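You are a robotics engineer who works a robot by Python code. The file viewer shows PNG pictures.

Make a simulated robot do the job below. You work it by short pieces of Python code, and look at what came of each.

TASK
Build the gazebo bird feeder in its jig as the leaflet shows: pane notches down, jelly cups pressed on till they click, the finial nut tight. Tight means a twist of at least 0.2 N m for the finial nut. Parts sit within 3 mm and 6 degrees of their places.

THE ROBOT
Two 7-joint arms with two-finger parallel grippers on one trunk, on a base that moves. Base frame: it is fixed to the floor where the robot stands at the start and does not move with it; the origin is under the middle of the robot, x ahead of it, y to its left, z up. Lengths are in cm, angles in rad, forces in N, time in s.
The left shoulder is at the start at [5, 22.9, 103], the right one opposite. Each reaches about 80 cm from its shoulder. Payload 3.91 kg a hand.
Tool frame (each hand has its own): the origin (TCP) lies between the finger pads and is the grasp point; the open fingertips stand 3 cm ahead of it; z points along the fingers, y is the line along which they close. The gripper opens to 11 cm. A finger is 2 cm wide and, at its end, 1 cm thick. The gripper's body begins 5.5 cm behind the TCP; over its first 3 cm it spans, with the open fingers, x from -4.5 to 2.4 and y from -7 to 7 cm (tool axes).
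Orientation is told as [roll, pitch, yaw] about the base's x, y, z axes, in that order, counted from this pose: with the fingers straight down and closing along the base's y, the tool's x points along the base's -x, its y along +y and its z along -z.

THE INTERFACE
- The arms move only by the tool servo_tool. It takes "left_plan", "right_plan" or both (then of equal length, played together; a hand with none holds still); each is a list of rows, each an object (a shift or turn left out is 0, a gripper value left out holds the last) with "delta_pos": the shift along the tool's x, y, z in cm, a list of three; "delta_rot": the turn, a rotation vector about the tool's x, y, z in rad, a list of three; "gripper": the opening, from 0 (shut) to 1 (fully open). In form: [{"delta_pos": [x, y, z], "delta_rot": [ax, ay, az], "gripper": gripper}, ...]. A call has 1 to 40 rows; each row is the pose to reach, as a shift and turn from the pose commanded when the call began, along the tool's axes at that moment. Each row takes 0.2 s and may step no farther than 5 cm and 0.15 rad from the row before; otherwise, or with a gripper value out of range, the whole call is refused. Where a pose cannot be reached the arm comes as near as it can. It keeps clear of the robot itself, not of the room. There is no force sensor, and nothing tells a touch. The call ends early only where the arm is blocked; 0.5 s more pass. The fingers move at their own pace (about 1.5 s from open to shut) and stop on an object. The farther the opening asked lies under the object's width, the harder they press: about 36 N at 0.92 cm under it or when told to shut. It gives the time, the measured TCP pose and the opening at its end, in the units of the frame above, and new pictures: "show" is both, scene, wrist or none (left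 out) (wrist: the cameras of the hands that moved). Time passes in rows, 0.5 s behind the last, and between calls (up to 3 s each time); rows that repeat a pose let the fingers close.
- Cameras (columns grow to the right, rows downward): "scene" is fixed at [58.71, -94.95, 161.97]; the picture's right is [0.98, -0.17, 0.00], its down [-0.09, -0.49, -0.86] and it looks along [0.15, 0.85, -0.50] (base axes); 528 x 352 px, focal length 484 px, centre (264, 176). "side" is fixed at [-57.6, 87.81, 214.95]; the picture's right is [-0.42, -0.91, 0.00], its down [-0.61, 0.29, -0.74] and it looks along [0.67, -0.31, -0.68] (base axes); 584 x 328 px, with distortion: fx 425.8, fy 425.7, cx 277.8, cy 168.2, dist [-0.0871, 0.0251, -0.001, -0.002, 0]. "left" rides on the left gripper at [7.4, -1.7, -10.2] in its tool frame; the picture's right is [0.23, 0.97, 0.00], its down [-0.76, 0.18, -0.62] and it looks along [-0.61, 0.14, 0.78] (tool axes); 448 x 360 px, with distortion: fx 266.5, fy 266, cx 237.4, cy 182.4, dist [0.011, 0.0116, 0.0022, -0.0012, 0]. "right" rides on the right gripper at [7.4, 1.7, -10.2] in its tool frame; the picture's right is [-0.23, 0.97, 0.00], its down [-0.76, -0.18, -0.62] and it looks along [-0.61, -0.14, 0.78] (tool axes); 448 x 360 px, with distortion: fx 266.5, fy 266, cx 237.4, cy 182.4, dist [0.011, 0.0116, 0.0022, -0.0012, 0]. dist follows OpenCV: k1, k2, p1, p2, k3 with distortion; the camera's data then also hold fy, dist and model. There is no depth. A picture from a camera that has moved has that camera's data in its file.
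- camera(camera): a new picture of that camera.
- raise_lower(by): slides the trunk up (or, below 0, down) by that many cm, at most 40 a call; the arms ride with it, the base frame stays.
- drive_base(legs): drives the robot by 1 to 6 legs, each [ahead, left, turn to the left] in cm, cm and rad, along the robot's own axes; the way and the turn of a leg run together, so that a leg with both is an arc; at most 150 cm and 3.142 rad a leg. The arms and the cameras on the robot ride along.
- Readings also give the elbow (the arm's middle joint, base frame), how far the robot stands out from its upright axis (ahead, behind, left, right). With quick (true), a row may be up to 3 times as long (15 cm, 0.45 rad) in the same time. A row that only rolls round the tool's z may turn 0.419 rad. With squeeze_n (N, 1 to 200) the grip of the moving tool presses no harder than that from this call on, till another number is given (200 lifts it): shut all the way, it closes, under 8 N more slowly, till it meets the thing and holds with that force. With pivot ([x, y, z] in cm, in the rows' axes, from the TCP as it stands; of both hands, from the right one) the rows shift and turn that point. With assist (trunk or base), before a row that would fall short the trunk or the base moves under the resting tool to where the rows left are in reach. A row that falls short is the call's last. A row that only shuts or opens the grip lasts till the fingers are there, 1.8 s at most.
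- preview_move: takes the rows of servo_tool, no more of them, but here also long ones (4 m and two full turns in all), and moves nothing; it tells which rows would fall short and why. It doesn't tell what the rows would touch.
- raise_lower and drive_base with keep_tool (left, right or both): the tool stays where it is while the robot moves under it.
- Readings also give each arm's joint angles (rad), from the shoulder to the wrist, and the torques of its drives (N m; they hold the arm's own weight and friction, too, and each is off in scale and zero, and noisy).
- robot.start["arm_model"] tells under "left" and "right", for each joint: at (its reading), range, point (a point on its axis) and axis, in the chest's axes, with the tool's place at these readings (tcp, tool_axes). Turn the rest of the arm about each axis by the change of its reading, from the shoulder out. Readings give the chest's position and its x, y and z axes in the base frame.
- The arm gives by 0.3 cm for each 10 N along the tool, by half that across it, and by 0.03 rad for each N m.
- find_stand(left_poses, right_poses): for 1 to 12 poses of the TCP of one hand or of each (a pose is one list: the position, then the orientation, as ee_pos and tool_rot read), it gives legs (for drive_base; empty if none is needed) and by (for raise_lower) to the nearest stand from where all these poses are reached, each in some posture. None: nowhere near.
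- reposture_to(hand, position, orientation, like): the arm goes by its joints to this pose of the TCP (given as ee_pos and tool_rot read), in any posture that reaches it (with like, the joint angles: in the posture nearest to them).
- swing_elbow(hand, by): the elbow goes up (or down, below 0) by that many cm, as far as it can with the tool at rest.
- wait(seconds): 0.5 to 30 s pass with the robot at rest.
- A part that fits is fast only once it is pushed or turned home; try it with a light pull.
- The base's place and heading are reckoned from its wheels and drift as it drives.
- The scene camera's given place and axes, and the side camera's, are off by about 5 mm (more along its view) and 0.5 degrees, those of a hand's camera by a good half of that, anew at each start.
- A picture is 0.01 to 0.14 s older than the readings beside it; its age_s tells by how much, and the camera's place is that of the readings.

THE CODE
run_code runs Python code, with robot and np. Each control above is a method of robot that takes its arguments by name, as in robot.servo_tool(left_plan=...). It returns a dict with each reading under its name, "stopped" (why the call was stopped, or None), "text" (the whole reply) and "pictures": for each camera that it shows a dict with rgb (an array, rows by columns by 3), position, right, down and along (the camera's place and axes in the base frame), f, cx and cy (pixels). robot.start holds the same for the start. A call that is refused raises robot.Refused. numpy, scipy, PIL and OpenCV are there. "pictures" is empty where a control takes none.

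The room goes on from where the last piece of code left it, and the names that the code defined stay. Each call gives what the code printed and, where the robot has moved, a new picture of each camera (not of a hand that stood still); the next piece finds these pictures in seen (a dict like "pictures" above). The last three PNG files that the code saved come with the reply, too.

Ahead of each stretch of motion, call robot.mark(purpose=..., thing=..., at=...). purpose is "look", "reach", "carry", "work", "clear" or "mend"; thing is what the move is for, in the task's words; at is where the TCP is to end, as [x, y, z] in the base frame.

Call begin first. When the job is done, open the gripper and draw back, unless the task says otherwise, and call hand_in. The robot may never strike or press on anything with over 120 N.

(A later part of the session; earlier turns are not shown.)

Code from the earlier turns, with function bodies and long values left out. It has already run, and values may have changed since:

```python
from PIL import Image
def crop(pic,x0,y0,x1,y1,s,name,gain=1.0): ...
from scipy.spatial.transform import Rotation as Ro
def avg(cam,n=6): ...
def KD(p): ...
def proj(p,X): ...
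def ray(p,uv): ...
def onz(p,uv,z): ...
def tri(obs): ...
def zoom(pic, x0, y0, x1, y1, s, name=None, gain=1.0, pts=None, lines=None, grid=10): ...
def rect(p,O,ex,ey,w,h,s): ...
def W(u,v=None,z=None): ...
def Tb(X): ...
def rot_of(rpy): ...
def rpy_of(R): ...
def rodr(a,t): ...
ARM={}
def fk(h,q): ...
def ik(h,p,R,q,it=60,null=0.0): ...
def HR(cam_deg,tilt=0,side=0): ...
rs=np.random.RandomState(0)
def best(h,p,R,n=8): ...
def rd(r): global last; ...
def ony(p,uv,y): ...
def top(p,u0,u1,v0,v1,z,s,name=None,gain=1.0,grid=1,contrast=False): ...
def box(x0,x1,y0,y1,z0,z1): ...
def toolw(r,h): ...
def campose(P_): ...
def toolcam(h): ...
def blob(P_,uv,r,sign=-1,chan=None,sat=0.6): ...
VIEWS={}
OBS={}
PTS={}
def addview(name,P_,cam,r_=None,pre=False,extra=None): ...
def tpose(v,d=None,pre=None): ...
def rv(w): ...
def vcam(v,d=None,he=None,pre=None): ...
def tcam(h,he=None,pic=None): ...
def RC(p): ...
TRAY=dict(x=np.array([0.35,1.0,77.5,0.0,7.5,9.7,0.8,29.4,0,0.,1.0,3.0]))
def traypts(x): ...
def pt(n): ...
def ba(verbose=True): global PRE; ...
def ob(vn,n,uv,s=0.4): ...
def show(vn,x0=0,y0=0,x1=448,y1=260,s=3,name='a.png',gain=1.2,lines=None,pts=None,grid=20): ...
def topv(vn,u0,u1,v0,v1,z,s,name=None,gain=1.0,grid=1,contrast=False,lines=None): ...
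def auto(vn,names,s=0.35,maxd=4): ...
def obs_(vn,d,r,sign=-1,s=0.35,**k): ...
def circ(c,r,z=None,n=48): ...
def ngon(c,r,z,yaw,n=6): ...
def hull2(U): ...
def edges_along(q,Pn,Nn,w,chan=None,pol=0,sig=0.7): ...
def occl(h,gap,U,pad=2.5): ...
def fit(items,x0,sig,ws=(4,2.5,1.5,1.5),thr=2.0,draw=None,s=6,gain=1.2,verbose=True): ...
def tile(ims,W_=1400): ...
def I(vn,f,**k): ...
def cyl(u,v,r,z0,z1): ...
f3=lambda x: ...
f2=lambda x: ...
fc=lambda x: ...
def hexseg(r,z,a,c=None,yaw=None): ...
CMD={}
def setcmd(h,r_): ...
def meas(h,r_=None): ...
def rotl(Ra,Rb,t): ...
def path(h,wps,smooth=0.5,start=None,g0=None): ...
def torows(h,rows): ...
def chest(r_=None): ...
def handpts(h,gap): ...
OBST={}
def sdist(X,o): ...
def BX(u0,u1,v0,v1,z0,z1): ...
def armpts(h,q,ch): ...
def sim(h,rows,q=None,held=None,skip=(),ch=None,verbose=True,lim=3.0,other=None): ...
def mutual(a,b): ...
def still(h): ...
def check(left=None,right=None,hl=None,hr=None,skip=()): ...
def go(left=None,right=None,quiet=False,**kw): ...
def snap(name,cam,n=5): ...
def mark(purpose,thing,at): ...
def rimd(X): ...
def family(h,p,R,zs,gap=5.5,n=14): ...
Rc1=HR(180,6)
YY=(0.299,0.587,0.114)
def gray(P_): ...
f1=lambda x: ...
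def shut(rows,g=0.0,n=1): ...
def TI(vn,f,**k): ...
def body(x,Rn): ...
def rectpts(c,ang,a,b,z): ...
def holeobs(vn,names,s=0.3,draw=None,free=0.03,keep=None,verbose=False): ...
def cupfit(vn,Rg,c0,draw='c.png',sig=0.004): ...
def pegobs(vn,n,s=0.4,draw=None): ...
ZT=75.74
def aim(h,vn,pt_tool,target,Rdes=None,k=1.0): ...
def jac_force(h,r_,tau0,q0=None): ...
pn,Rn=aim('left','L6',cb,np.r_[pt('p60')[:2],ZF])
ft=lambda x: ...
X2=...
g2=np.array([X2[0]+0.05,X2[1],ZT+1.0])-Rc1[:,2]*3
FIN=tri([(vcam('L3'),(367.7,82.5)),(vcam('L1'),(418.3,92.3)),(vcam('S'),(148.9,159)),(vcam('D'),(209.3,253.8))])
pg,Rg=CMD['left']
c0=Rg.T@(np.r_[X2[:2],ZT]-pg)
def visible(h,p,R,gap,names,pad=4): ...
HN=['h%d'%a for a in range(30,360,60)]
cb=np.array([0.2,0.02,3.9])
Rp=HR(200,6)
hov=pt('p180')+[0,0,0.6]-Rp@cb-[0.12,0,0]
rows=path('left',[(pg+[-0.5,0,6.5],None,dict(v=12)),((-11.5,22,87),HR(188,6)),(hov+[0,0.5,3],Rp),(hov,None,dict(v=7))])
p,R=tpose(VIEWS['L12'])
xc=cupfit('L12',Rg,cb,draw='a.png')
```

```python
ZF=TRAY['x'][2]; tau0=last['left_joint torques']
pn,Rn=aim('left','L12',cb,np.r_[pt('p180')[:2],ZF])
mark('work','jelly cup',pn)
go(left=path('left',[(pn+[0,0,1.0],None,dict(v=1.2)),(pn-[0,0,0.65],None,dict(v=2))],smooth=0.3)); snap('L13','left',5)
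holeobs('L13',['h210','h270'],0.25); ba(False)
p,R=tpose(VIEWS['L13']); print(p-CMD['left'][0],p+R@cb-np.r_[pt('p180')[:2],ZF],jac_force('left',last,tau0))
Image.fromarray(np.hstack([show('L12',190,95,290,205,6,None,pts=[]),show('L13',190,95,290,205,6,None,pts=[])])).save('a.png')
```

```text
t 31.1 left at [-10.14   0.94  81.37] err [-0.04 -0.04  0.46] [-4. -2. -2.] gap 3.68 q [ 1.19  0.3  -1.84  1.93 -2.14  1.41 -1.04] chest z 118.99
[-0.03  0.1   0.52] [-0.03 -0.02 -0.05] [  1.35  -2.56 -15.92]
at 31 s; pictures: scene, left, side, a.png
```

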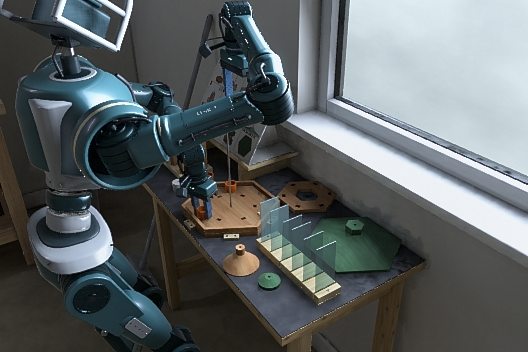

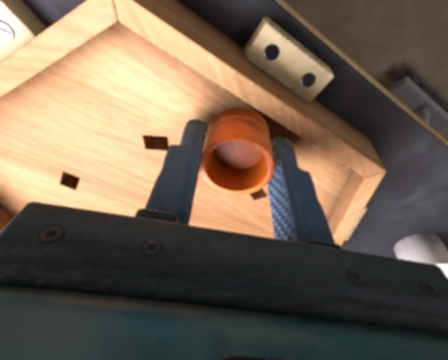

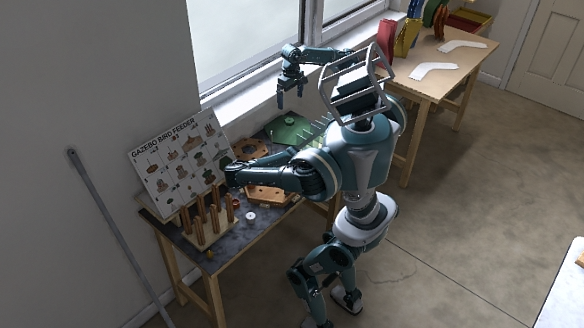

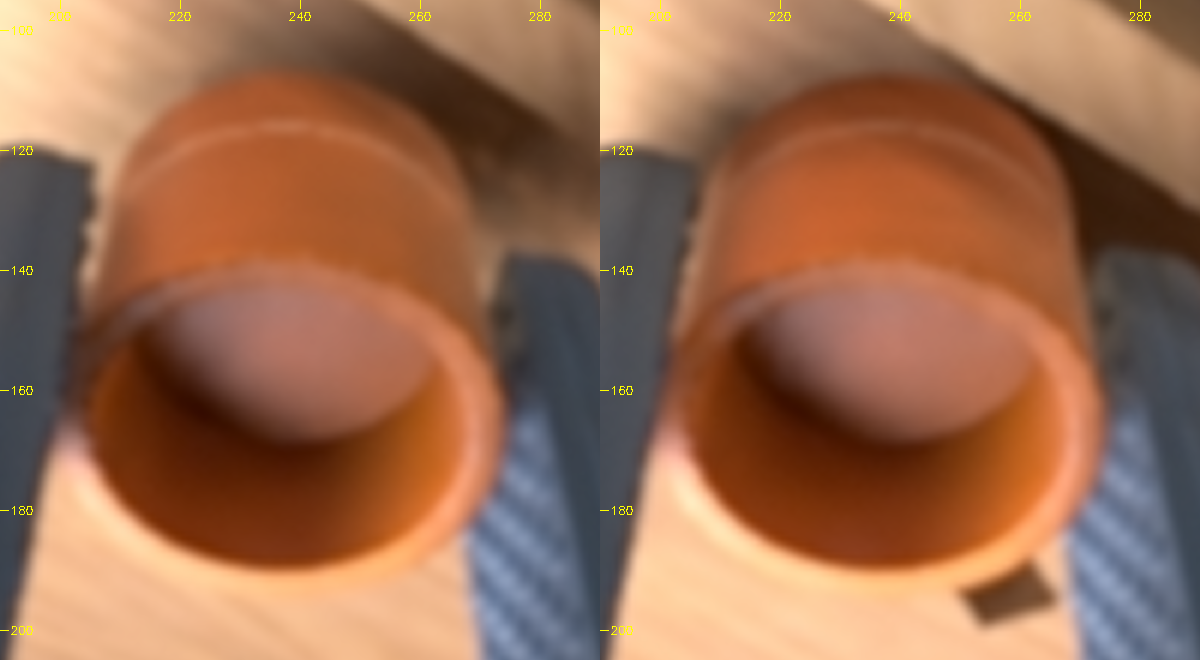

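```python
go(left=path('left',[(pn+[0,0,0.2],None,dict(v=2))],smooth=0.2)); snap('L14','left',4); holeobs('L14',['h210','h270'],0.25); print(jac_force('left',last,tau0))
mark('clear','jelly cup',pn+[0,0,7])
go(left=[(CMD['left'][0],CMD['left'][1],5.2/11)]); snap('L15','left',4); holeobs('L15',['h210','h270'],0.25); ba(False)
for vn in ('L13','L14','L15'): print(OBS[vn],tpose(VIEWS[vn])[0])
OBST['cupB']=('cyl',*pt('p180')[:2],1.9,77,80.6)
# post geometry from the pictures so far
ims=[topv('L3',-5,0,27,32.5,z,80,None,contrast=True) for z in (92.3,92.8,93.3)]+[topv('L2',-5,0,27,32.5,z,80,None,contrast=True) for z in (92.3,92.8,93.3)]
Image.fromarray(tile(ims)).save('a.png')
```

```text
t 32.0 left at [-10.1    1.05  81.57] err [-0.    0.07 -0.19] [-2.  1. -4.] gap 3.68 q [ 1.2   0.31 -1.84  1.93 -2.14  1.41 -1.04] chest z 118.87
[ 1.33 -0.76  2.46]
t 33.4 left at [-10.2    0.94  81.66] err [-0.1  -0.04 -0.1 ] [-2.  1. -4.] gap 5.17 q [ 1.2   0.3  -1.84  1.94 -2.14  1.42 -1.04] chest z 118.89
{'h210': array([155.83, 142.61,   0.25]), 'h270': array([ 69.23, 180.62,   0.25])} [-10.09   1.08  81.45]
{'h210': array([155.7 , 142.33,   0.25]), 'h270': array([ 68.97, 180.08,   0.25])} [-10.07   1.12  81.5 ]
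{'h210': array([153.82, 144.42,   0.25]), 'h270': array([ 71.58, 178.57,   0.25])} [-10.29   1.02  81.68]
at 33 s; pictures: scene, left, side, a.png
```

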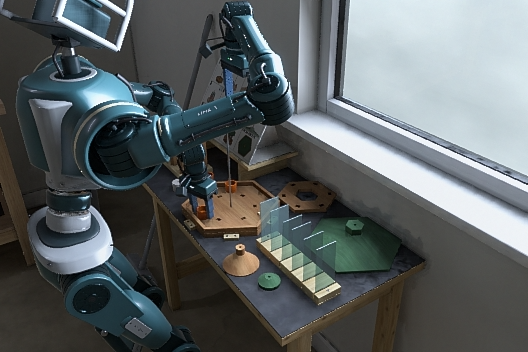

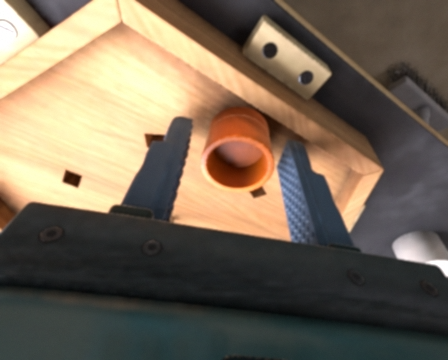

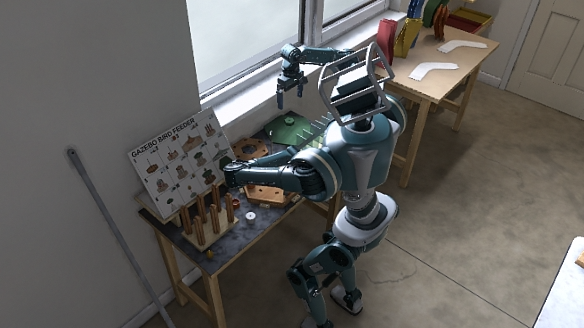

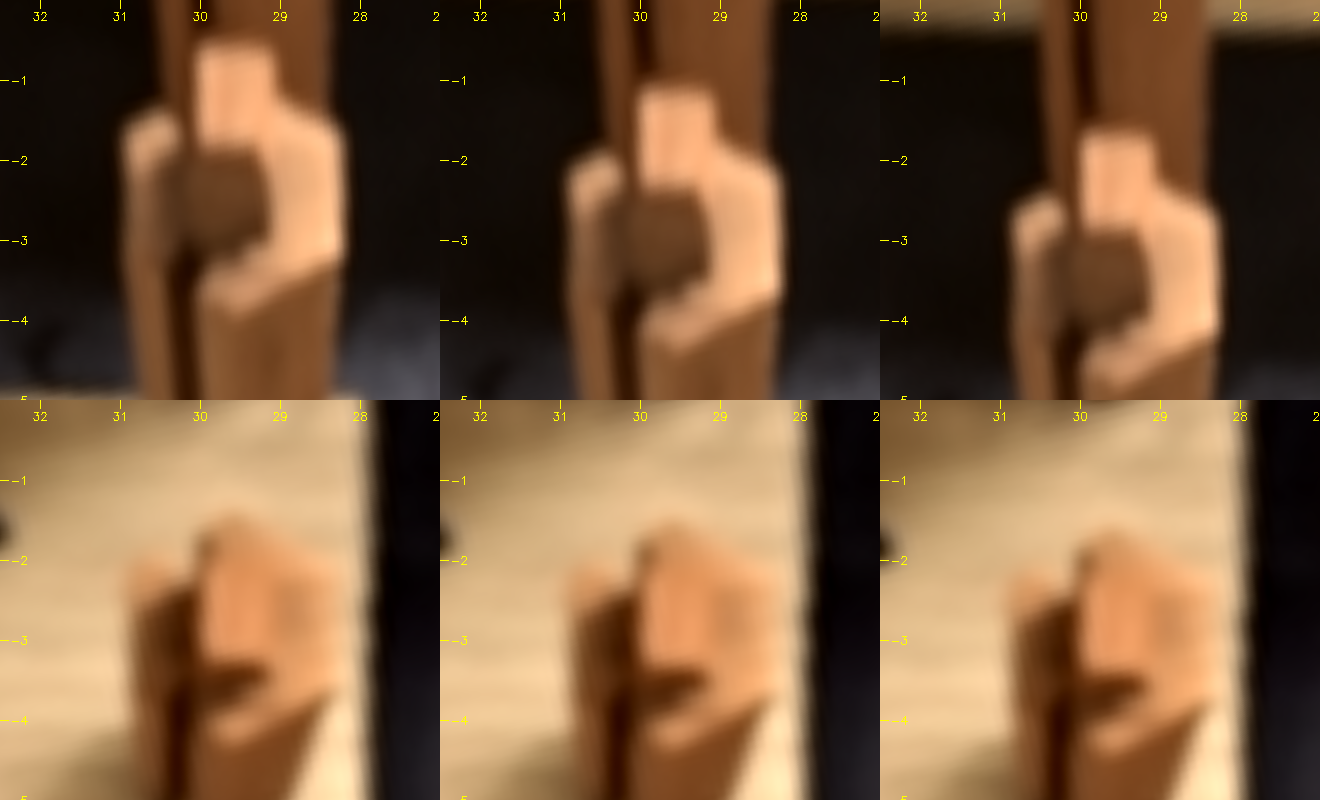

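```python
del OBS['L15']['h210']
X3=fit([I(v,ft,chan=YY,pol=1) for v in ('L2','L5','L1','R2')]+[I(v,lambda x:circ(x,x[2],x[3]+x[4]),chan=YY,pol=-1) for v in ('L2',)],[2.8,21.45,1.93,ZT,3,1.52],[.5,.5,.02,.05,.01,.03],ws=(2,1.5,1.5))
OBST['cup3']=('cyl',X3[0],X3[1],1.93,75,78.75); C0=TRAY['x'][:2].copy(); OBST['rod']=('cyl',C0[0],C0[1],0.3,77,106.6); OBST['table']=BX(-15.6,33,-49,52,70,ZT)
for i,v in enumerate((29.55,37.55,45.55)):
    OBST['pf%d'%(i+1)]=('cyl',-2.87,v,1.45,77,93.7); OBST['pb%d'%(i+1)]=('cyl',5.13,v,1.45,77,93.7)
Rc3=HR(40,-35); g3=np.array([X3[0],X3[1],ZT+1.95])-Rc3[:,2]*2.3
lrows=path('left',[(pn+[0,0,5],None,dict(v=12)),((-11,12,99),HR(195,3)),((-3,34,108),HR(180,-10),dict(gap=4.6)),((1,36,108),HR(180,-12))])
rrows=path('right',[((-4,-11,119),HR(150,0)),((-10,-4,113),HR(95,-18),dict(gap=7)),((-8,12,99),HR(50,-33)),(g3+[-1.2,-1.2,8],Rc3,dict(gap=5.6))])
check(left=lrows,right=rrows)
a=sim('right',rrows,verbose=False); sim('right',path('right',[(g3,None)],start=rrows[-1][:2],g0=0.5),q=a[-1][0]);
```

```text
fit [2.584, 21.553, 1.963, 75.864, 3.005, 1.498] +- [0.015, 0.018, 0.014, 0.022, 0.01, 0.012] n/mad [(39, 0.2), (50, 0.12), (25, 0.53), (26, 0.29), (51, 0.17)]
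left 17 rows; ik err 0.01@0 margin(joint,row) (0.07, 6, 16) q [ 1.7   1.12 -1.5   1.63 -1.39  1.93 -2.58] elbow [-22.  49. 121.] 
   near: {'tray/hand': (0.6, 0), 'cupB/hand': (0.6, 1)}
right 24 rows; ik err 0.02@2 margin(joint,row) (0.11, 6, 3) q [ 1.38 -0.19 -1.89  1.41 -2.32  0.97  1.22] elbow [ -8. -16. 113.] 
   near: {'rod/arm': (2.6, 23)}
   arms apart (10.3, 4)
   preview left every row is in reach
   preview right right hand would fall short: row 16, 17, 18, 19, 20, 21, 22, 23, 24 (row 16: the arm would meet the other arm; short by 3.7 cm and 0.14 rad; the last pose is in reach with the trunk moved by -25.0 cm; with assist the robot looks for a place from which the rows are in reach)
right 5 rows; ik err 0.01@4 margin(joint,row) (0.12, 2, 4) q [ 1.21 -0.28 -1.99  1.13 -2.4   0.81  1.18] elbow [-10. -13. 108.] 
   near: {'rod/arm': (2.6, 0), 'tray/hand': (1.8, 4), 'cup3/hand': (0.8, 3), 'table/hand': (0.8, 4), 'prack/hand': (1.3, 4)}
at 33 s; pictures: scene, side
```

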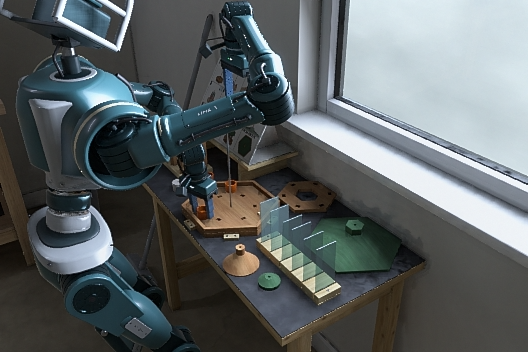

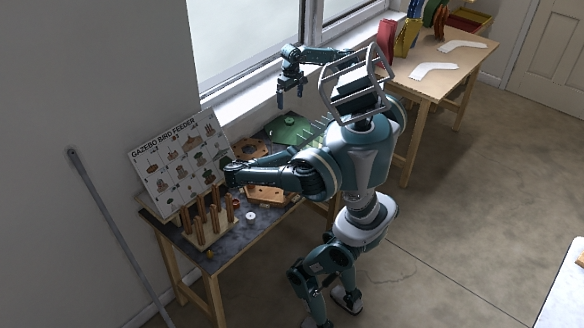

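```python
def check(left=None,right=None,hl=None,hr=None,skip=(),prev=True):
    a=sim('left',left or still('left'),held=hl,skip=skip,verbose=bool(left)); b=sim('right',right or still('right'),held=hr,skip=skip,verbose=bool(right)); mutual(a,b)
    n=max(len(left or []),len(right or [])); pl={}
    for h,rows in (('left',left),('right',right)):
        if rows:
            rr=torows(h,rows+[rows[-1]]*(n-len(rows))); pl[h+'_plan']=rr if n<=40 else rr[::-1][::int(np.ceil(n/40))][::-1]
    if prev:
        try: print('   preview',robot.preview_move(**pl)['text'][:500])
        except Exception as e: print('   preview refused',e)
    return a,b
lrows=path('left',[(pn+[0,0,5],None,dict(v=12)),((-11,12,99),HR(195,3)),((-3,34,107),HR(180,-3),dict(gap=4.6)),((1,36,107),HR(180,-5))])
for az,tl in ((40,-40),(28,-38),(20,-38)):
    Rc3=HR(az,tl); g3=np.array([X3[0],X3[1],ZT+1.95])-Rc3[:,2]*2.3
    rrows=path('right',[((-4,-11,119),HR(150,0)),((-11,-4,113),HR(90,-20),dict(gap=7)),((-9,12,99),HR(az+10,tl+2)),(g3+[-1.8,-0.5,7],Rc3,dict(gap=5.6)),(g3,None,dict(v=9))])
    print(az,tl); check(left=lrows,right=rrows)
```

```text
40 -40
left 16 rows; ik err 0.01@0 margin(joint,row) (0.17, 4, 7) q [ 1.67  1.19 -1.47  1.74 -1.45  1.82 -2.56] elbow [-23.  50. 120.] 
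   near: {'tray/hand': (0.6, 0), 'cupB/hand': (0.6, 1)}
right 28 rows; ik err 0.02@2 margin(joint,row) (0.11, 6, 3) q [ 1.18 -0.25 -1.99  1.18 -2.58  0.8   1.3 ] elbow [-10. -14. 107.] 
   near: {'cup3/hand': (0.7, 25), 'tray/hand': (1.5, 27), 'table/hand': (0.8, 27), 'prack/hand': (1.3, 27)}
   arms apart (10.4, 3)
   preview every row is in reach
28 -38
left 16 rows; ik err 0.01@0 margin(joint,row) (0.17, 4, 7) q [ 1.67  1.19 -1.47  1.74 -1.45  1.82 -2.56] elbow [-23.  50. 120.] 
   near: {'tray/hand': (0.6, 0), 'cupB/hand': (0.6, 1)}
right 30 rows; ik err 0.02@2 margin(joint,row) (0.05, 2, 29) q [ 1.21 -0.35 -2.06  1.11 -2.49  0.92  1.5 ] elbow [-11. -11. 108.] 
   near: {'cup3/hand': (0.8, 27), 'tray/hand': (1.1, 29), 'prack/hand': (1.1, 29), 'table/hand': (0.8, 29), 'cupola/hand': (2.9, 29)}
   arms apart (10.4, 3)
   preview every row is in reach
20 -38
left 16 rows; ik err 0.01@0 margin(joint,row) (0.17, 4, 7) q [ 1.67  1.19 -1.47  1.74 -1.45  1.82 -2.56] elbow [-23.  50. 120.] 
   near: {'tray/hand': (0.6, 0), 'cupB/hand': (0.6, 1)}
right 31 rows; ik err 0.02@2 margin(joint,row) (0.0, 2, 28) q [ 1.18 -0.4  -2.04  1.05 -2.5   1.02  1.59] elbow [-12. -10. 107.] 
   near: {'tray/hand': (0.9, 30), 'cup3/hand': (0.8, 28), 'pf1/hand': (2.7, 30), 'prack/hand': (1.0, 30), 'table/hand': (0.8, 30), 'cupola/hand': (2.5, 30)}
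   arms apart (10.4, 3)
   preview every row is in reach
at 33 s; pictures: scene, side
```

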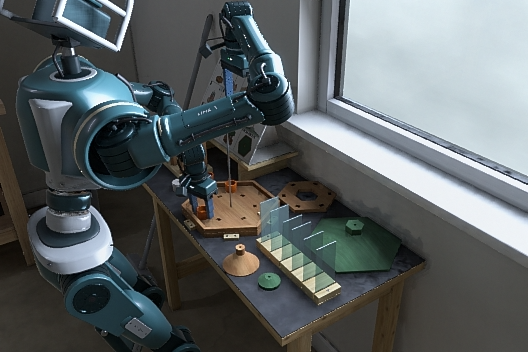

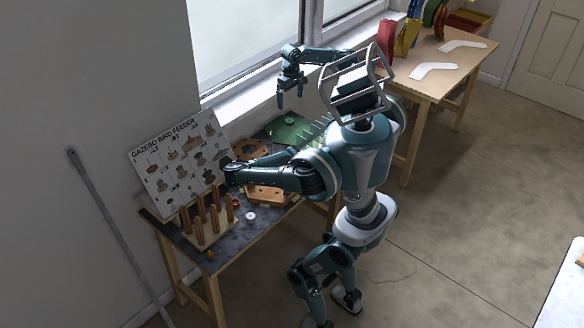

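```python
Rc3=HR(38,-38); g3=np.array([X3[0],X3[1],ZT+1.95])-Rc3[:,2]*2.3
rrows=path('right',[((-4,-11,119),HR(150,0)),((-11.5,-4,113),HR(90,-20),dict(gap=7)),((-9.5,12,98),HR(46,-36)),(g3+[-1.8,-0.5,7],Rc3,dict(gap=5.6))])
check(left=lrows,right=rrows)
mark('reach','jelly cup',g3)
go(left=lrows,right=rrows); snap('R16','right',6); snap('L16','left',8)
show('R16',name='a.png',pts=[pt(n) for n in ('h30','h90','j1','j2','sh1','r1','cupola')],lines=[circ(X3,1.93,ZT+3)]); show('L16',name='b.png',pts=[pt(n) for n in ('h30','h90','j1','j2','sh1','r1','cupola')])
```

```text
left 16 rows; ik err 0.01@0 margin(joint,row) (0.17, 4, 7) q [ 1.67  1.19 -1.47  1.74 -1.45  1.82 -2.56] elbow [-23.  50. 120.] 
   near: {'tray/hand': (0.6, 0), 'cupB/hand': (0.6, 1)}
right 25 rows; ik err 0.02@2 margin(joint,row) (0.11, 6, 3) q [ 1.35 -0.22 -1.93  1.41 -2.43  0.98  1.35] elbow [ -8. -15. 112.] 
   near: {}
   arms apart (10.4, 3)
   preview every row is in reach
t 39.2 left at [  0.89  35.93 106.98] err [-0.11 -0.07 -0.02] [ 0. -5.  3.] gap 4.58 q [ 1.66  1.2  -1.48  1.75 -1.46  1.81 -2.56] chest z 119.37
t 39.2 right at [-0.28 20.19 86.7 ] err [0.05 0.01 0.2 ] [-6. -2.  5.] gap 5.57 q [ 1.46 -0.27 -2.05  1.4  -2.36  0.89  1.45] chest z 119.37
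at 39 s; pictures: scene, right, left, side, a.png, b.png
```

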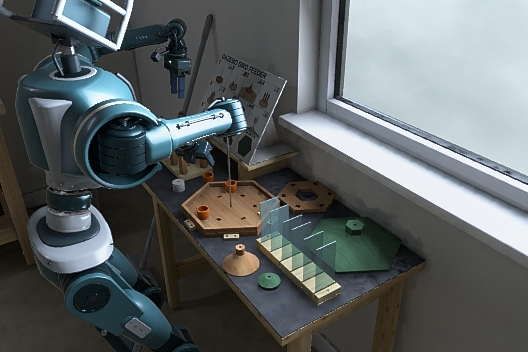

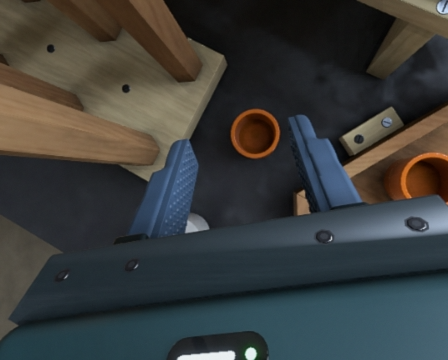

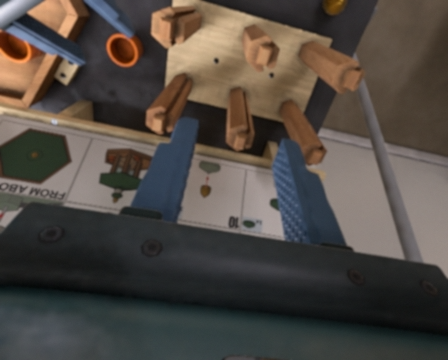

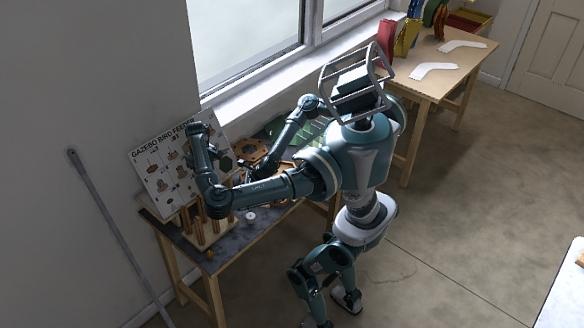

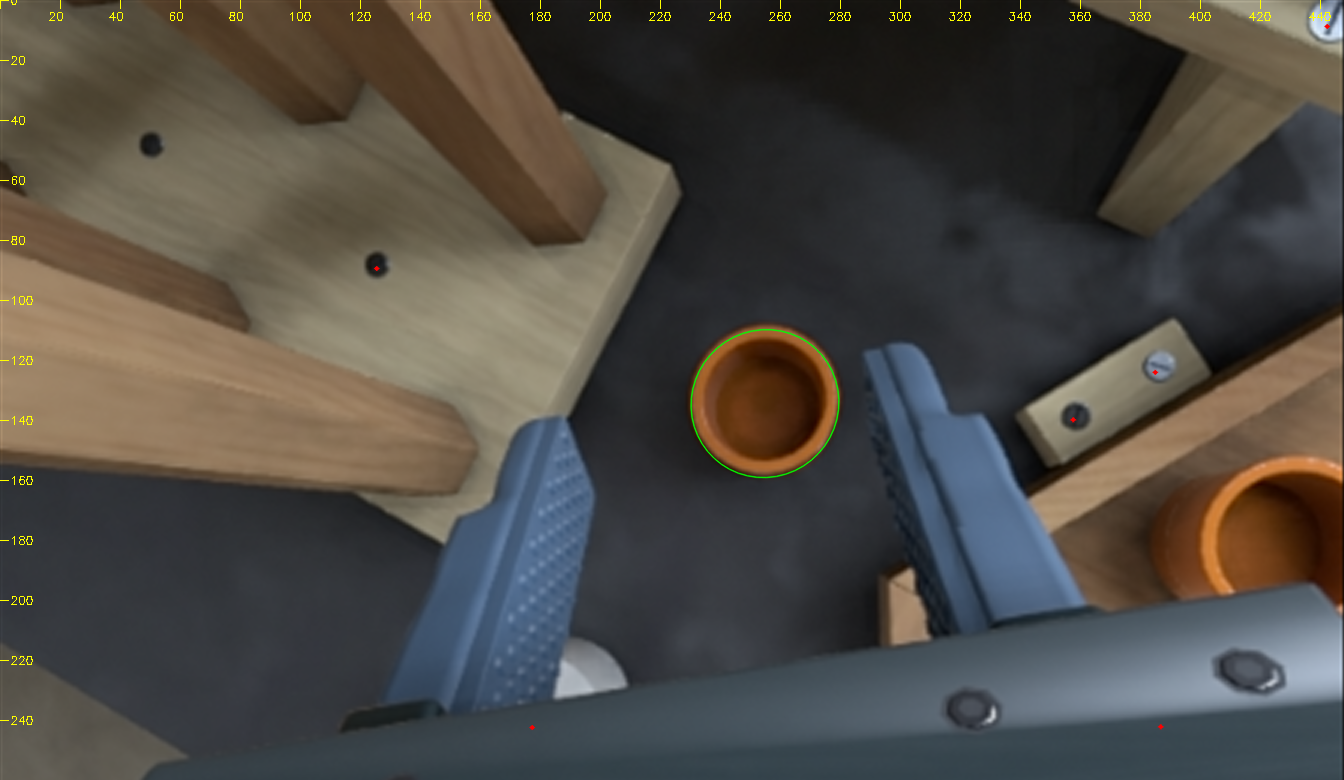

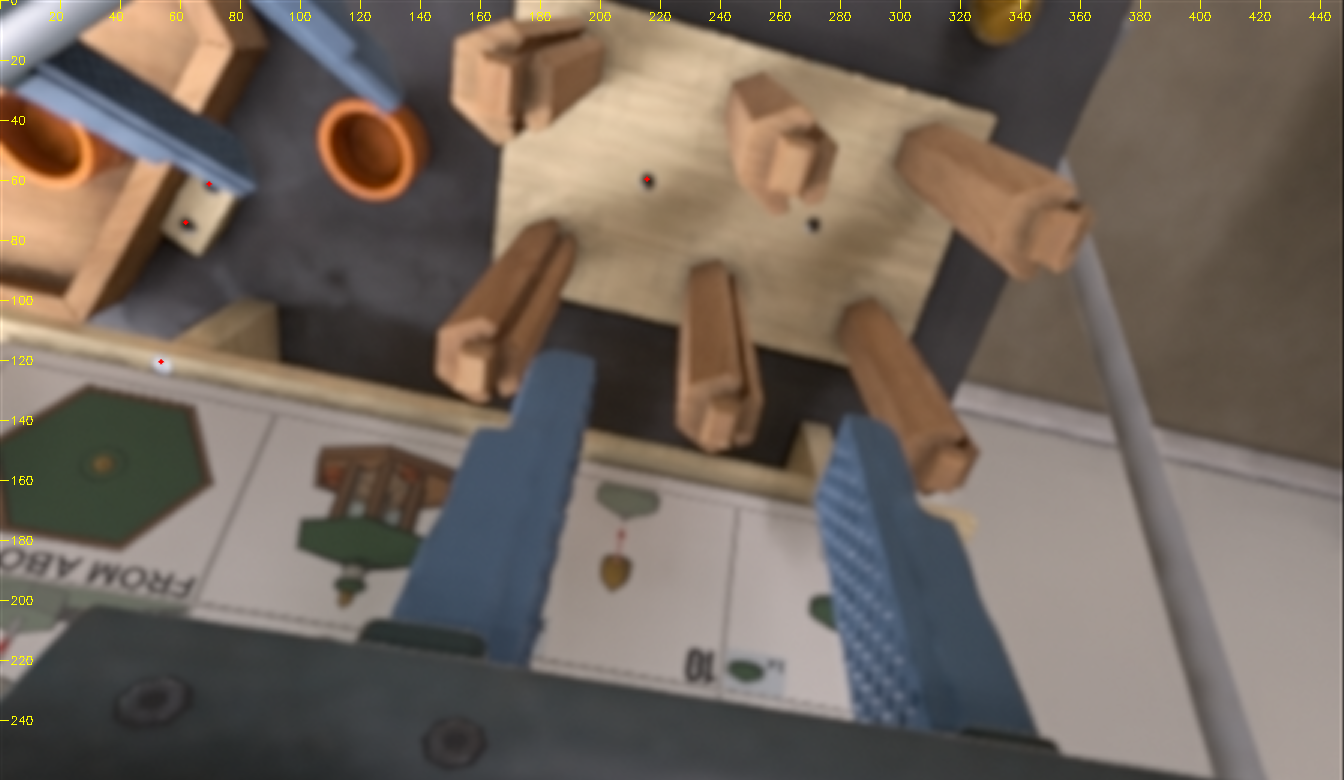

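```python
obs_('R16',dict(r1=(125.6,88.2),r2=(50.5,48.2),j1=(358.7,138.6)),6,s=0.4); obs_('R16',dict(j2=(386.5,122),sh1=(443,6.5)),0,s=0.6)
obs_('L16',dict(r1=(216,60.3),r2=(271.3,74.7),j2=(62.5,74.6)),4,s=0.35); obs_('L16',dict(sh1=(54,121),lf=(34,154.5)),0,s=0.5)
obs_('L2',dict(r2=(285.5,55.6)),0,s=0.6)
ba()
X3=fit([I(v,ft,chan=YY,pol=1) for v in ('L2','L5','R16','L16')]+[I(v,lambda x:circ(x,x[2],x[3]+x[4]),chan=YY,pol=-1) for v in ('L2','R16')],[2.6,21.55,1.93,ZT,3,1.52],[.5,.5,.02,.1,.01,.03],ws=(2,1.5,1.5))
print(tpose(VIEWS['R16'])[0]-CMD['right'][0],PTS['r1'],PTS['r2'],PTS['cupola'])
ZT=75.78
g3=np.array([X3[0],X3[1],ZT+1.9])-Rc3[:,2]*2.3-[0,0,0.1]
rrows=path('right',[(g3+[-0.3,-0.1,3],None,dict(v=12)),(g3,None,dict(v=8))])
check(right=rrows)
go(right=shut(rrows)); snap('R17','right',5); OBST.pop('cup3')
pg,Rg=CMD['right']; c0=Rg.T@(np.r_[X3[:2],ZT]-pg); print(c0)
show('R17',name='a.png',pts=[pt(n) for n in ('j1','j2','r1','r2')],lines=[circ(X3,1.93,ZT+3)])
```

```text
rms 0.43
left [ 0.06 -0.03  0.13  0.55 -0.86 -2.82] +- [0.03 0.03 0.06 1.14 1.35 1.41]
right [ 0.2  -0.12 -0.34 -2.71  3.21 -2.66] +- [0.03 0.03 0.06 1.33 1.45 1.51]
scene [ 0.37  0.12 -0.31  9.69  7.06  1.19] +- [0.38 0.43 0.54 3.31 3.03 2.52]
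side [ 0.34 -0.23 -0.93  3.5   0.95  3.91] +- [0.7  0.7  0.82 4.08 4.1  3.46]
pre [-0.027, 0.157, -0.001]
tray [-0.099, 1.118, 77.609, -0.006, 7.5, 9.793, 0.676, 29.026, 0.035, -0.024, 0.981, 2.977] 
  +- [0.03, 0.027, 0.06, 0.002, 0.013, 0.026, 0.049, 0.124, 0.043, 0.042, 0.013, 0.046]
fit [2.586, 21.571, 1.912, 75.882, 3.001, 1.558] +- [0.007, 0.008, 0.006, 0.025, 0.01, 0.008] n/mad [(41, 0.58), (52, 0.27), (84, 0.38), (54, 0.31), (50, 0.49), (103, 0.09)]
[-0.03  0.03  0.14] [ 1.11 33.6  77.71] [ 1.19 41.6  77.7 ] [-7.98 23.04 78.91]
right 7 rows; ik err 0.01@0 margin(joint,row) (0.07, 2, 6) q [ 1.27 -0.33 -2.14  1.13 -2.44  0.75  1.42] elbow [-10. -12. 110.] 
   near: {'cup3/hand': (0.8, 3), 'tray/hand': (1.5, 6), 'prack/hand': (1.2, 6), 'table/hand': (0.7, 6)}
   arms apart (11.4, 0)
   preview every row is in reach
t 41.6 right at [ 1.42 20.59 79.2 ] err [-0.05 -0.11 -0.19] [-6. -2.  5.] gap 3.68 q [ 1.23 -0.31 -2.08  1.13 -2.46  0.78  1.36] chest z 119.31
[-1.11 -0.    3.72]
at 42 s; pictures: scene, right, side, a.png
```

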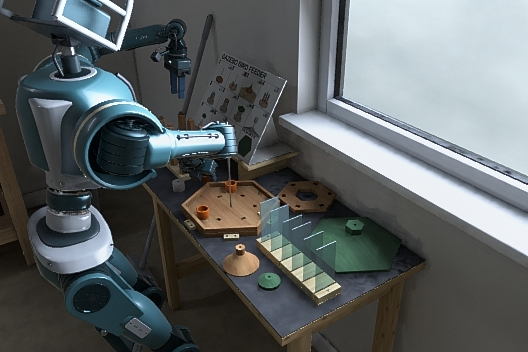

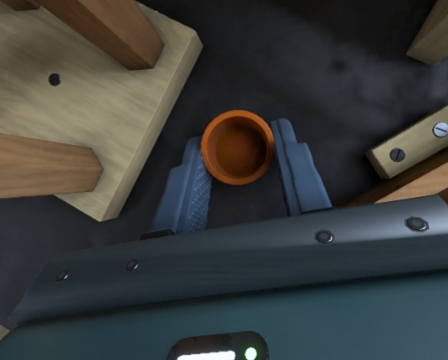

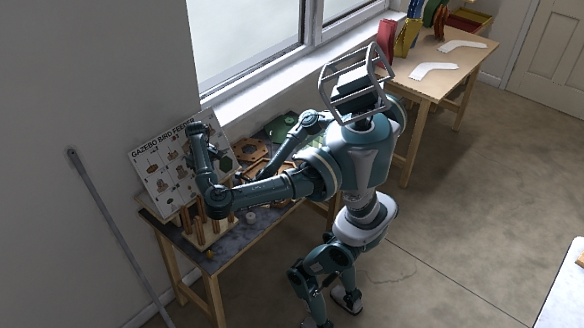

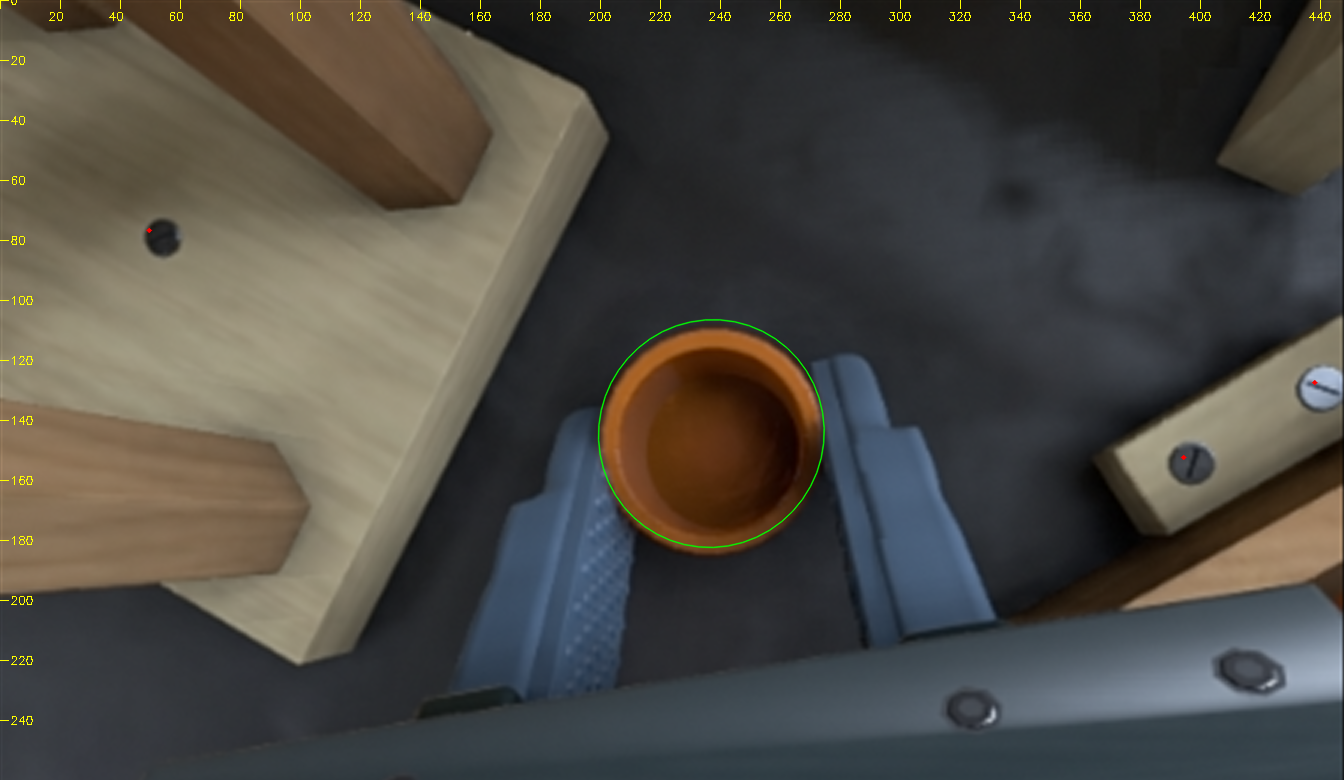

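```python
obs_('R17',dict(r1=(54.3,79),j1=(397.2,154.3)),9,s=0.4); obs_('R17',dict(j2=(440.2,129.2)),0,s=0.7); ba(False)
pa,Ra=tpose(VIEWS['R17']); c0=Ra.T@(np.r_[X3[:2],ZT]-pa); print(pa-pg,c0)
def cupfitR(vn,Ra,c0,draw='a.png',zs=0.06):
    Rn=Ra.T; f=lambda x,r:(np.array([x[0],x[1],x[2]])+circ((0,0),r,3.0))@Rn.T
    return fit([TI(vn,lambda x:f(x,x[3]),chan=YY,thr=1),TI(vn,lambda x:f(x,x[4]),chan=YY,pol=1,thr=1)],np.r_[Ra@c0,1.9,1.57],[.3,.3,zs,.03,.05],ws=(3,2,1.5,1.5),draw=(draw,500))
x=cupfitR('R17',Ra,c0); cb=Ra.T@x[:3]; print(cb)
for az in (105,120,135):
    Rp=Ro.from_euler('z',az-38,degrees=True).as_matrix()@Rc3; hov=pt('p300')+[0,0,0.6]-Rp@cb
    print(az,visible('right',hov,Rp,3.7,HN+['rodbase'],6))
    rows=path('right',[(pg+[-0.6,-0.3,7],None,dict(v=12)),((-9.5,13,88),HR(42,-38)),((-11,-3,89),HR(70,-38)),((-3,-10,89),HR(az-8,-38)),(hov+[0,0,3],Rp,dict(v=14)),(hov,None,dict(v=7))])
    check(right=rows,hr=(cb+cyl(0,0,1.9,0,3)@Ra,3.7))
```

```text
[-0.03  0.08 -0.09] [-1.07  0.07  3.63]
fit [1.078, 0.867, -3.515, 1.905, 1.597] +- [0.005, 0.011, 0.057, 0.009, 0.008] n/mad [(98, 0.06), (104, 0.14)]
[-1.07 -0.03  3.62]
105 {'h210': [93, 76], 'h270': [176, 135], 'h330': [276, 84], 'rodbase': [185, 25]}
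right 22 rows; ik err 11.47@18 margin(joint,row) (0.0, 3, 13) q [ 1.71  0.24 -2.57  1.34 -2.86 -0.66  1.01] elbow [ -7. -30. 122.] 
   near: {'tray/hand': (1.6, 21), 'table/hand': (1.1, 0), 'table/load': (0.5, 0), 'prack/hand': (2.1, 0), 'panes/hand': (1.2, 16), 'tray/load': (0.8, 21)}
   arms apart (12.0, 3)
   preview every row is in reach
120 {'h210': [117, 37], 'h270': [184, 117], 'h330': [293, 94], 'rodbase': [220, 10]}
right 24 rows; ik err 16.17@21 margin(joint,row) (0.0, 3, 13) q [ 1.67  0.15 -2.57  1.16 -2.86 -0.91  0.9 ] elbow [ -6. -27. 121.] 
   near: {'tray/hand': (1.9, 0), 'table/hand': (1.1, 0), 'table/load': (0.5, 0), 'prack/hand': (2.1, 0), 'panes/hand': (1.6, 17), 'tray/load': (0.8, 23)}
   arms apart (12.0, 3)
   preview every row is in reach
135 {'h270': [195, 102], 'h330': [307, 108]}
right 26 rows; ik err 21.22@25 margin(joint,row) (0.0, 3, 13) q [ 1.63  0.06 -2.57  0.97 -2.86 -1.15  0.77] elbow [ -6. -25. 119.] 
   near: {'tray/hand': (1.6, 25), 'table/hand': (1.1, 0), 'table/load': (0.5, 0), 'prack/hand': (2.1, 0), 'panes/hand': (2.3, 19), 'tray/load': (0.8, 25)}
   arms apart (12.0, 3)
   preview every row is in reach
at 42 s; pictures: scene, side, a.png
```

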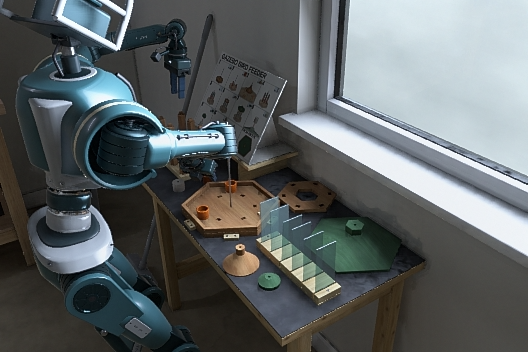

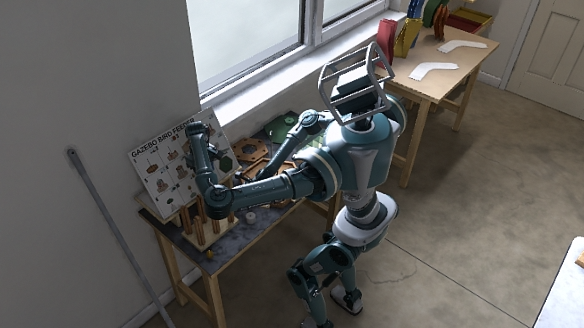

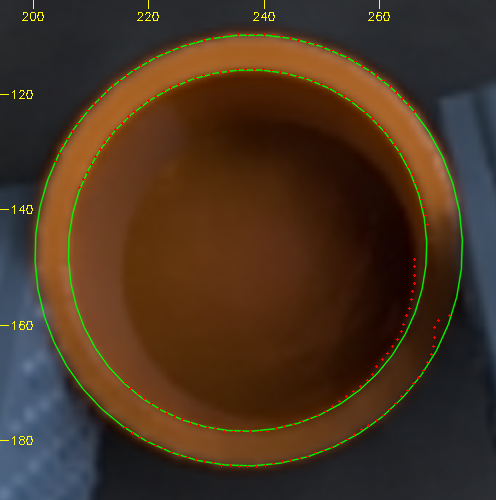

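```python
def family(h,p,R,zs=None,n=30,keys=('rod','panes')):
    ch=chest() if zs is None else (np.r_[chest()[0][:2],zs],chest()[1]); m=ARM[h]; out=[]
    for k in range(n):
        q=m['q0']+rs.randn(7)*0.6; q[6]=rs.uniform(-2.5,2.5)
        if k%3==0: q[4]+=np.pi; q[5]*=-1
        q,ep,er=ik(h,(p-ch[0])@ch[1],ch[1].T@R,np.clip(q,*m['rng'].T))
        if ep<0.1 and er<0.01:
            Ap,Ar,P=armpts(h,q,ch); out.append((q[5]>0,round(P[3][2]),P[3].round(0).tolist(),{k:round(float((sdist(Ap,OBST[k])-Ar).min()),1) for k in keys if k in OBST},np.round(q,2).tolist()))
    seen_=set()
    for o in sorted(out,key=lambda o:o[:2]):
        if (o[0],o[1]//4) not in seen_: seen_.add((o[0],o[1]//4)); print('   ',*o[2:])
for az in (105,135):
    Rp=Ro.from_euler('z',az-38,degrees=True).as_matrix()@Rc3; hov=pt('p300')+[0,0,-0.7]-Rp@cb; print(az); family('right',hov,Rp)
print('mid'); family('right',np.array([-11,-3,89.]),HR(70,-38))
r=robot.preview_move(right_plan=torows('right',rows)); print({k:v for k,v in r.items() if k!='pictures'})
```

```text
105
    [-18.0, -35.0, 98.0] {'rod': 17.9, 'panes': -0.1} [0.69, 0.41, -0.83, 1.29, 1.39, -1.38, 1.81]
    [-16.0, -37.0, 101.0] {'rod': 17.9, 'panes': 0.5} [0.82, 0.5, -1.09, 1.29, 1.58, -1.23, 1.82]
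    [-13.0, -39.0, 106.0] {'rod': 17.9, 'panes': 1.3} [1.07, 0.55, -1.53, 1.29, 1.9, -1.0, 1.78]
    [-11.0, -38.0, 111.0] {'rod': 17.9, 'panes': 1.8} [1.29, 0.53, -1.9, 1.29, 2.23, -0.83, 1.66]
    [-10.0, -37.0, 112.0] {'rod': 17.9, 'panes': 1.9} [1.34, 0.51, -1.99, 1.29, 2.32, -0.79, 1.62]
    [-18.0, -35.0, 97.0] {'rod': 17.9, 'panes': -0.2} [0.67, 0.4, -0.8, 1.29, -1.78, 1.4, -1.34]
    [-15.0, -38.0, 103.0] {'rod': 17.9, 'panes': 0.9} [0.92, 0.53, -1.27, 1.29, -1.43, 1.13, -1.33]
    [-14.0, -38.0, 104.0] {'rod': 17.9, 'panes': 1.0} [0.98, 0.55, -1.37, 1.29, -1.36, 1.08, -1.34]
    [-12.0, -39.0, 108.0] {'rod': 17.9, 'panes': 1.5} [1.14, 0.55, -1.64, 1.29, -1.15, 0.95, -1.39]
    [-10.0, -37.0, 113.0] {'rod': 17.9, 'panes': 2.0} [1.39, 0.49, -2.09, 1.29, -0.71, 0.75, -1.58]
    [-8.0, -34.0, 117.0] {'rod': 17.9, 'panes': 2.0} [1.55, 0.37, -2.4, 1.29, -0.27, 0.66, -1.83]
135
    [-14.0, -28.0, 100.0] {'rod': 16.8, 'panes': 0.7} [0.83, 0.17, -0.76, 0.9, 1.26, -1.74, 1.25]
    [-11.0, -31.0, 104.0] {'rod': 17.5, 'panes': 2.5} [1.03, 0.29, -1.3, 0.9, 1.75, -1.5, 1.26]
    [-9.0, -31.0, 108.0] {'rod': 17.6, 'panes': 4.0} [1.21, 0.3, -1.72, 0.9, 2.13, -1.33, 1.2]
    [-13.0, -29.0, 101.0] {'rod': 17.0, 'panes': 1.2} [0.87, 0.22, -0.9, 0.9, -1.75, 1.67, -1.88]
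    [-11.0, -31.0, 105.0] {'rod': 17.5, 'panes': 2.9} [1.07, 0.3, -1.41, 0.9, -1.3, 1.46, -1.89]
    [-9.0, -31.0, 108.0] {'rod': 17.6, 'panes': 4.1} [1.21, 0.3, -1.73, 0.9, -1.01, 1.33, -1.95]
    [-6.0, -26.0, 116.0] {'rod': 17.0, 'panes': 6.0} [1.51, 0.11, -2.57, 0.9, -0.13, 1.13, -2.27]
mid
    [-30.0, -37.0, 92.0] {'rod': 16.4, 'panes': 13.1} [0.21, 0.49, -0.77, 2.3, 0.68, -1.38, 2.96]
    [-17.0, -44.0, 107.0] {'rod': 16.4, 'panes': 13.0} [1.04, 0.76, -1.65, 2.3, 0.72, -0.88, -2.7]
    [-15.0, -44.0, 110.0] {'rod': 16.4, 'panes': 13.1} [1.17, 0.75, -1.79, 2.3, 0.69, -0.82, -2.6]
    [-13.0, -42.0, 114.0] {'rod': 16.4, 'panes': 13.3} [1.37, 0.7, -1.99, 2.3, 0.63, -0.72, -2.42]
    [-10.0, -39.0, 120.0] {'rod': 16.4, 'panes': 13.6} [1.63, 0.57, -2.27, 2.3, 0.45, -0.59, -2.06]
    [-8.0, -32.0, 127.0] {'rod': 16.4, 'panes': 13.7} [1.9, 0.29, -2.57, 2.3, -0.02, -0.5, -1.33]
    [-37.0, -27.0, 88.0] {'rod': 16.4, 'panes': 13.6} [-0.06, 0.12, -0.46, 2.3, -2.63, 1.64, -0.56]
    [-25.0, -42.0, 97.0] {'rod': 16.4, 'panes': 12.8} [0.47, 0.66, -1.06, 2.3, -2.41, 1.19, 0.06]
    [-21.0, -43.0, 102.0] {'rod': 16.4, 'panes': 12.8} [0.75, 0.75, -1.35, 2.3, -2.4, 1.03, 0.25]
    [-19.0, -44.0, 104.0] {'rod': 16.4, 'panes': 12.8} [0.86, 0.76, -1.46, 2.3, -2.4, 0.97, 0.32]
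    [-15.0, -43.0, 110.0] {'rod': 16.4, 'panes': 13.1} [1.21, 0.74, -1.83, 2.3, -2.46, 0.8, 0.58]
    [-14.0, -43.0, 112.0] {'rod': 16.4, 'panes': 13.2} [1.32, 0.71, -1.94, 2.3, -2.49, 0.75, 0.68]
    [-12.0, -42.0, 116.0] {'rod': 16.4, 'panes': 13.4} [1.47, 0.66, -2.1, 2.3, -2.56, 0.67, 0.84]
    [-9.0, -37.0, 122.0] {'rod': 16.4, 'panes': 13.7} [1.72, 0.49, -2.37, 2.3, -2.81, 0.55, 1.29]
{'stopped': None, 'text': 'every row is in reach', 'every row is in reach': ''}
at 42 s; pictures: scene, side
```

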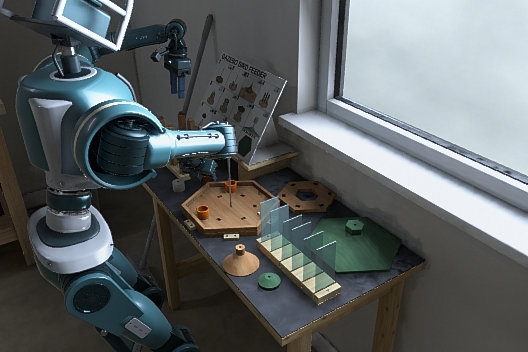

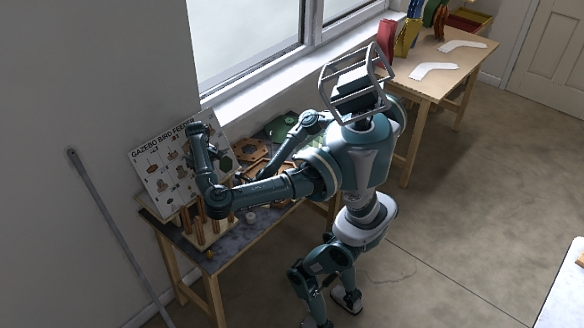

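```python
az=132; Rp=Ro.from_euler('z',az-38,degrees=True).as_matrix()@Rc3; hov=pt('p300')+[0,0,0.6]-Rp@cb
rows=path('right',[(pg+[-0.6,-0.3,7],None,dict(v=12)),((-9.5,13,89),HR(42,-38)),((-11,-3,90),HR(72,-38)),((-3,-11,90),HR(az-12,-38)),(hov+[0,0,5],Rp,dict(v=14))])
print(robot.preview_move(right_plan=torows('right',rows))['text'])
mark('carry','jelly cup',hov-[0,0,1.3])
go(right=rows); print(Tb(last['right_elbow'])); snap('R18','right',5)
check(right=path('right',[(hov-[0,0,1.9],None,dict(v=7))]),hr=(cb+cyl(0,0,1.9,0,3)@Ra,3.7))
show('R18',name='a.png',pts=[pt(n) for n in HN+['rodbase']])
```

```text
every row is in reach
t 47.4 right at [ 5.75 -8.33 87.26] err [ 0.06  0.08 -0.12] [-3.  2. -2.] gap 3.68 q [ 1.34  0.4  -1.75  1.11 -0.96  1.32 -1.78] chest z 119.31
[ -8.94 -34.21 112.25]
right 8 rows; ik err 0.01@1 margin(joint,row) (0.72, 6, 3) q [ 1.21  0.32 -1.76  0.92 -0.98  1.28 -1.92] elbow [ -9. -32. 108.] 
   near: {'tray/load': (0.0, 6), 'tray/hand': (0.2, 7), 'table/hand': (1.8, 7), 'table/load': (1.2, 7)}
   arms apart (34.8, 7)
   preview every row is in reach
at 47 s; pictures: scene, right, side, a.png
```

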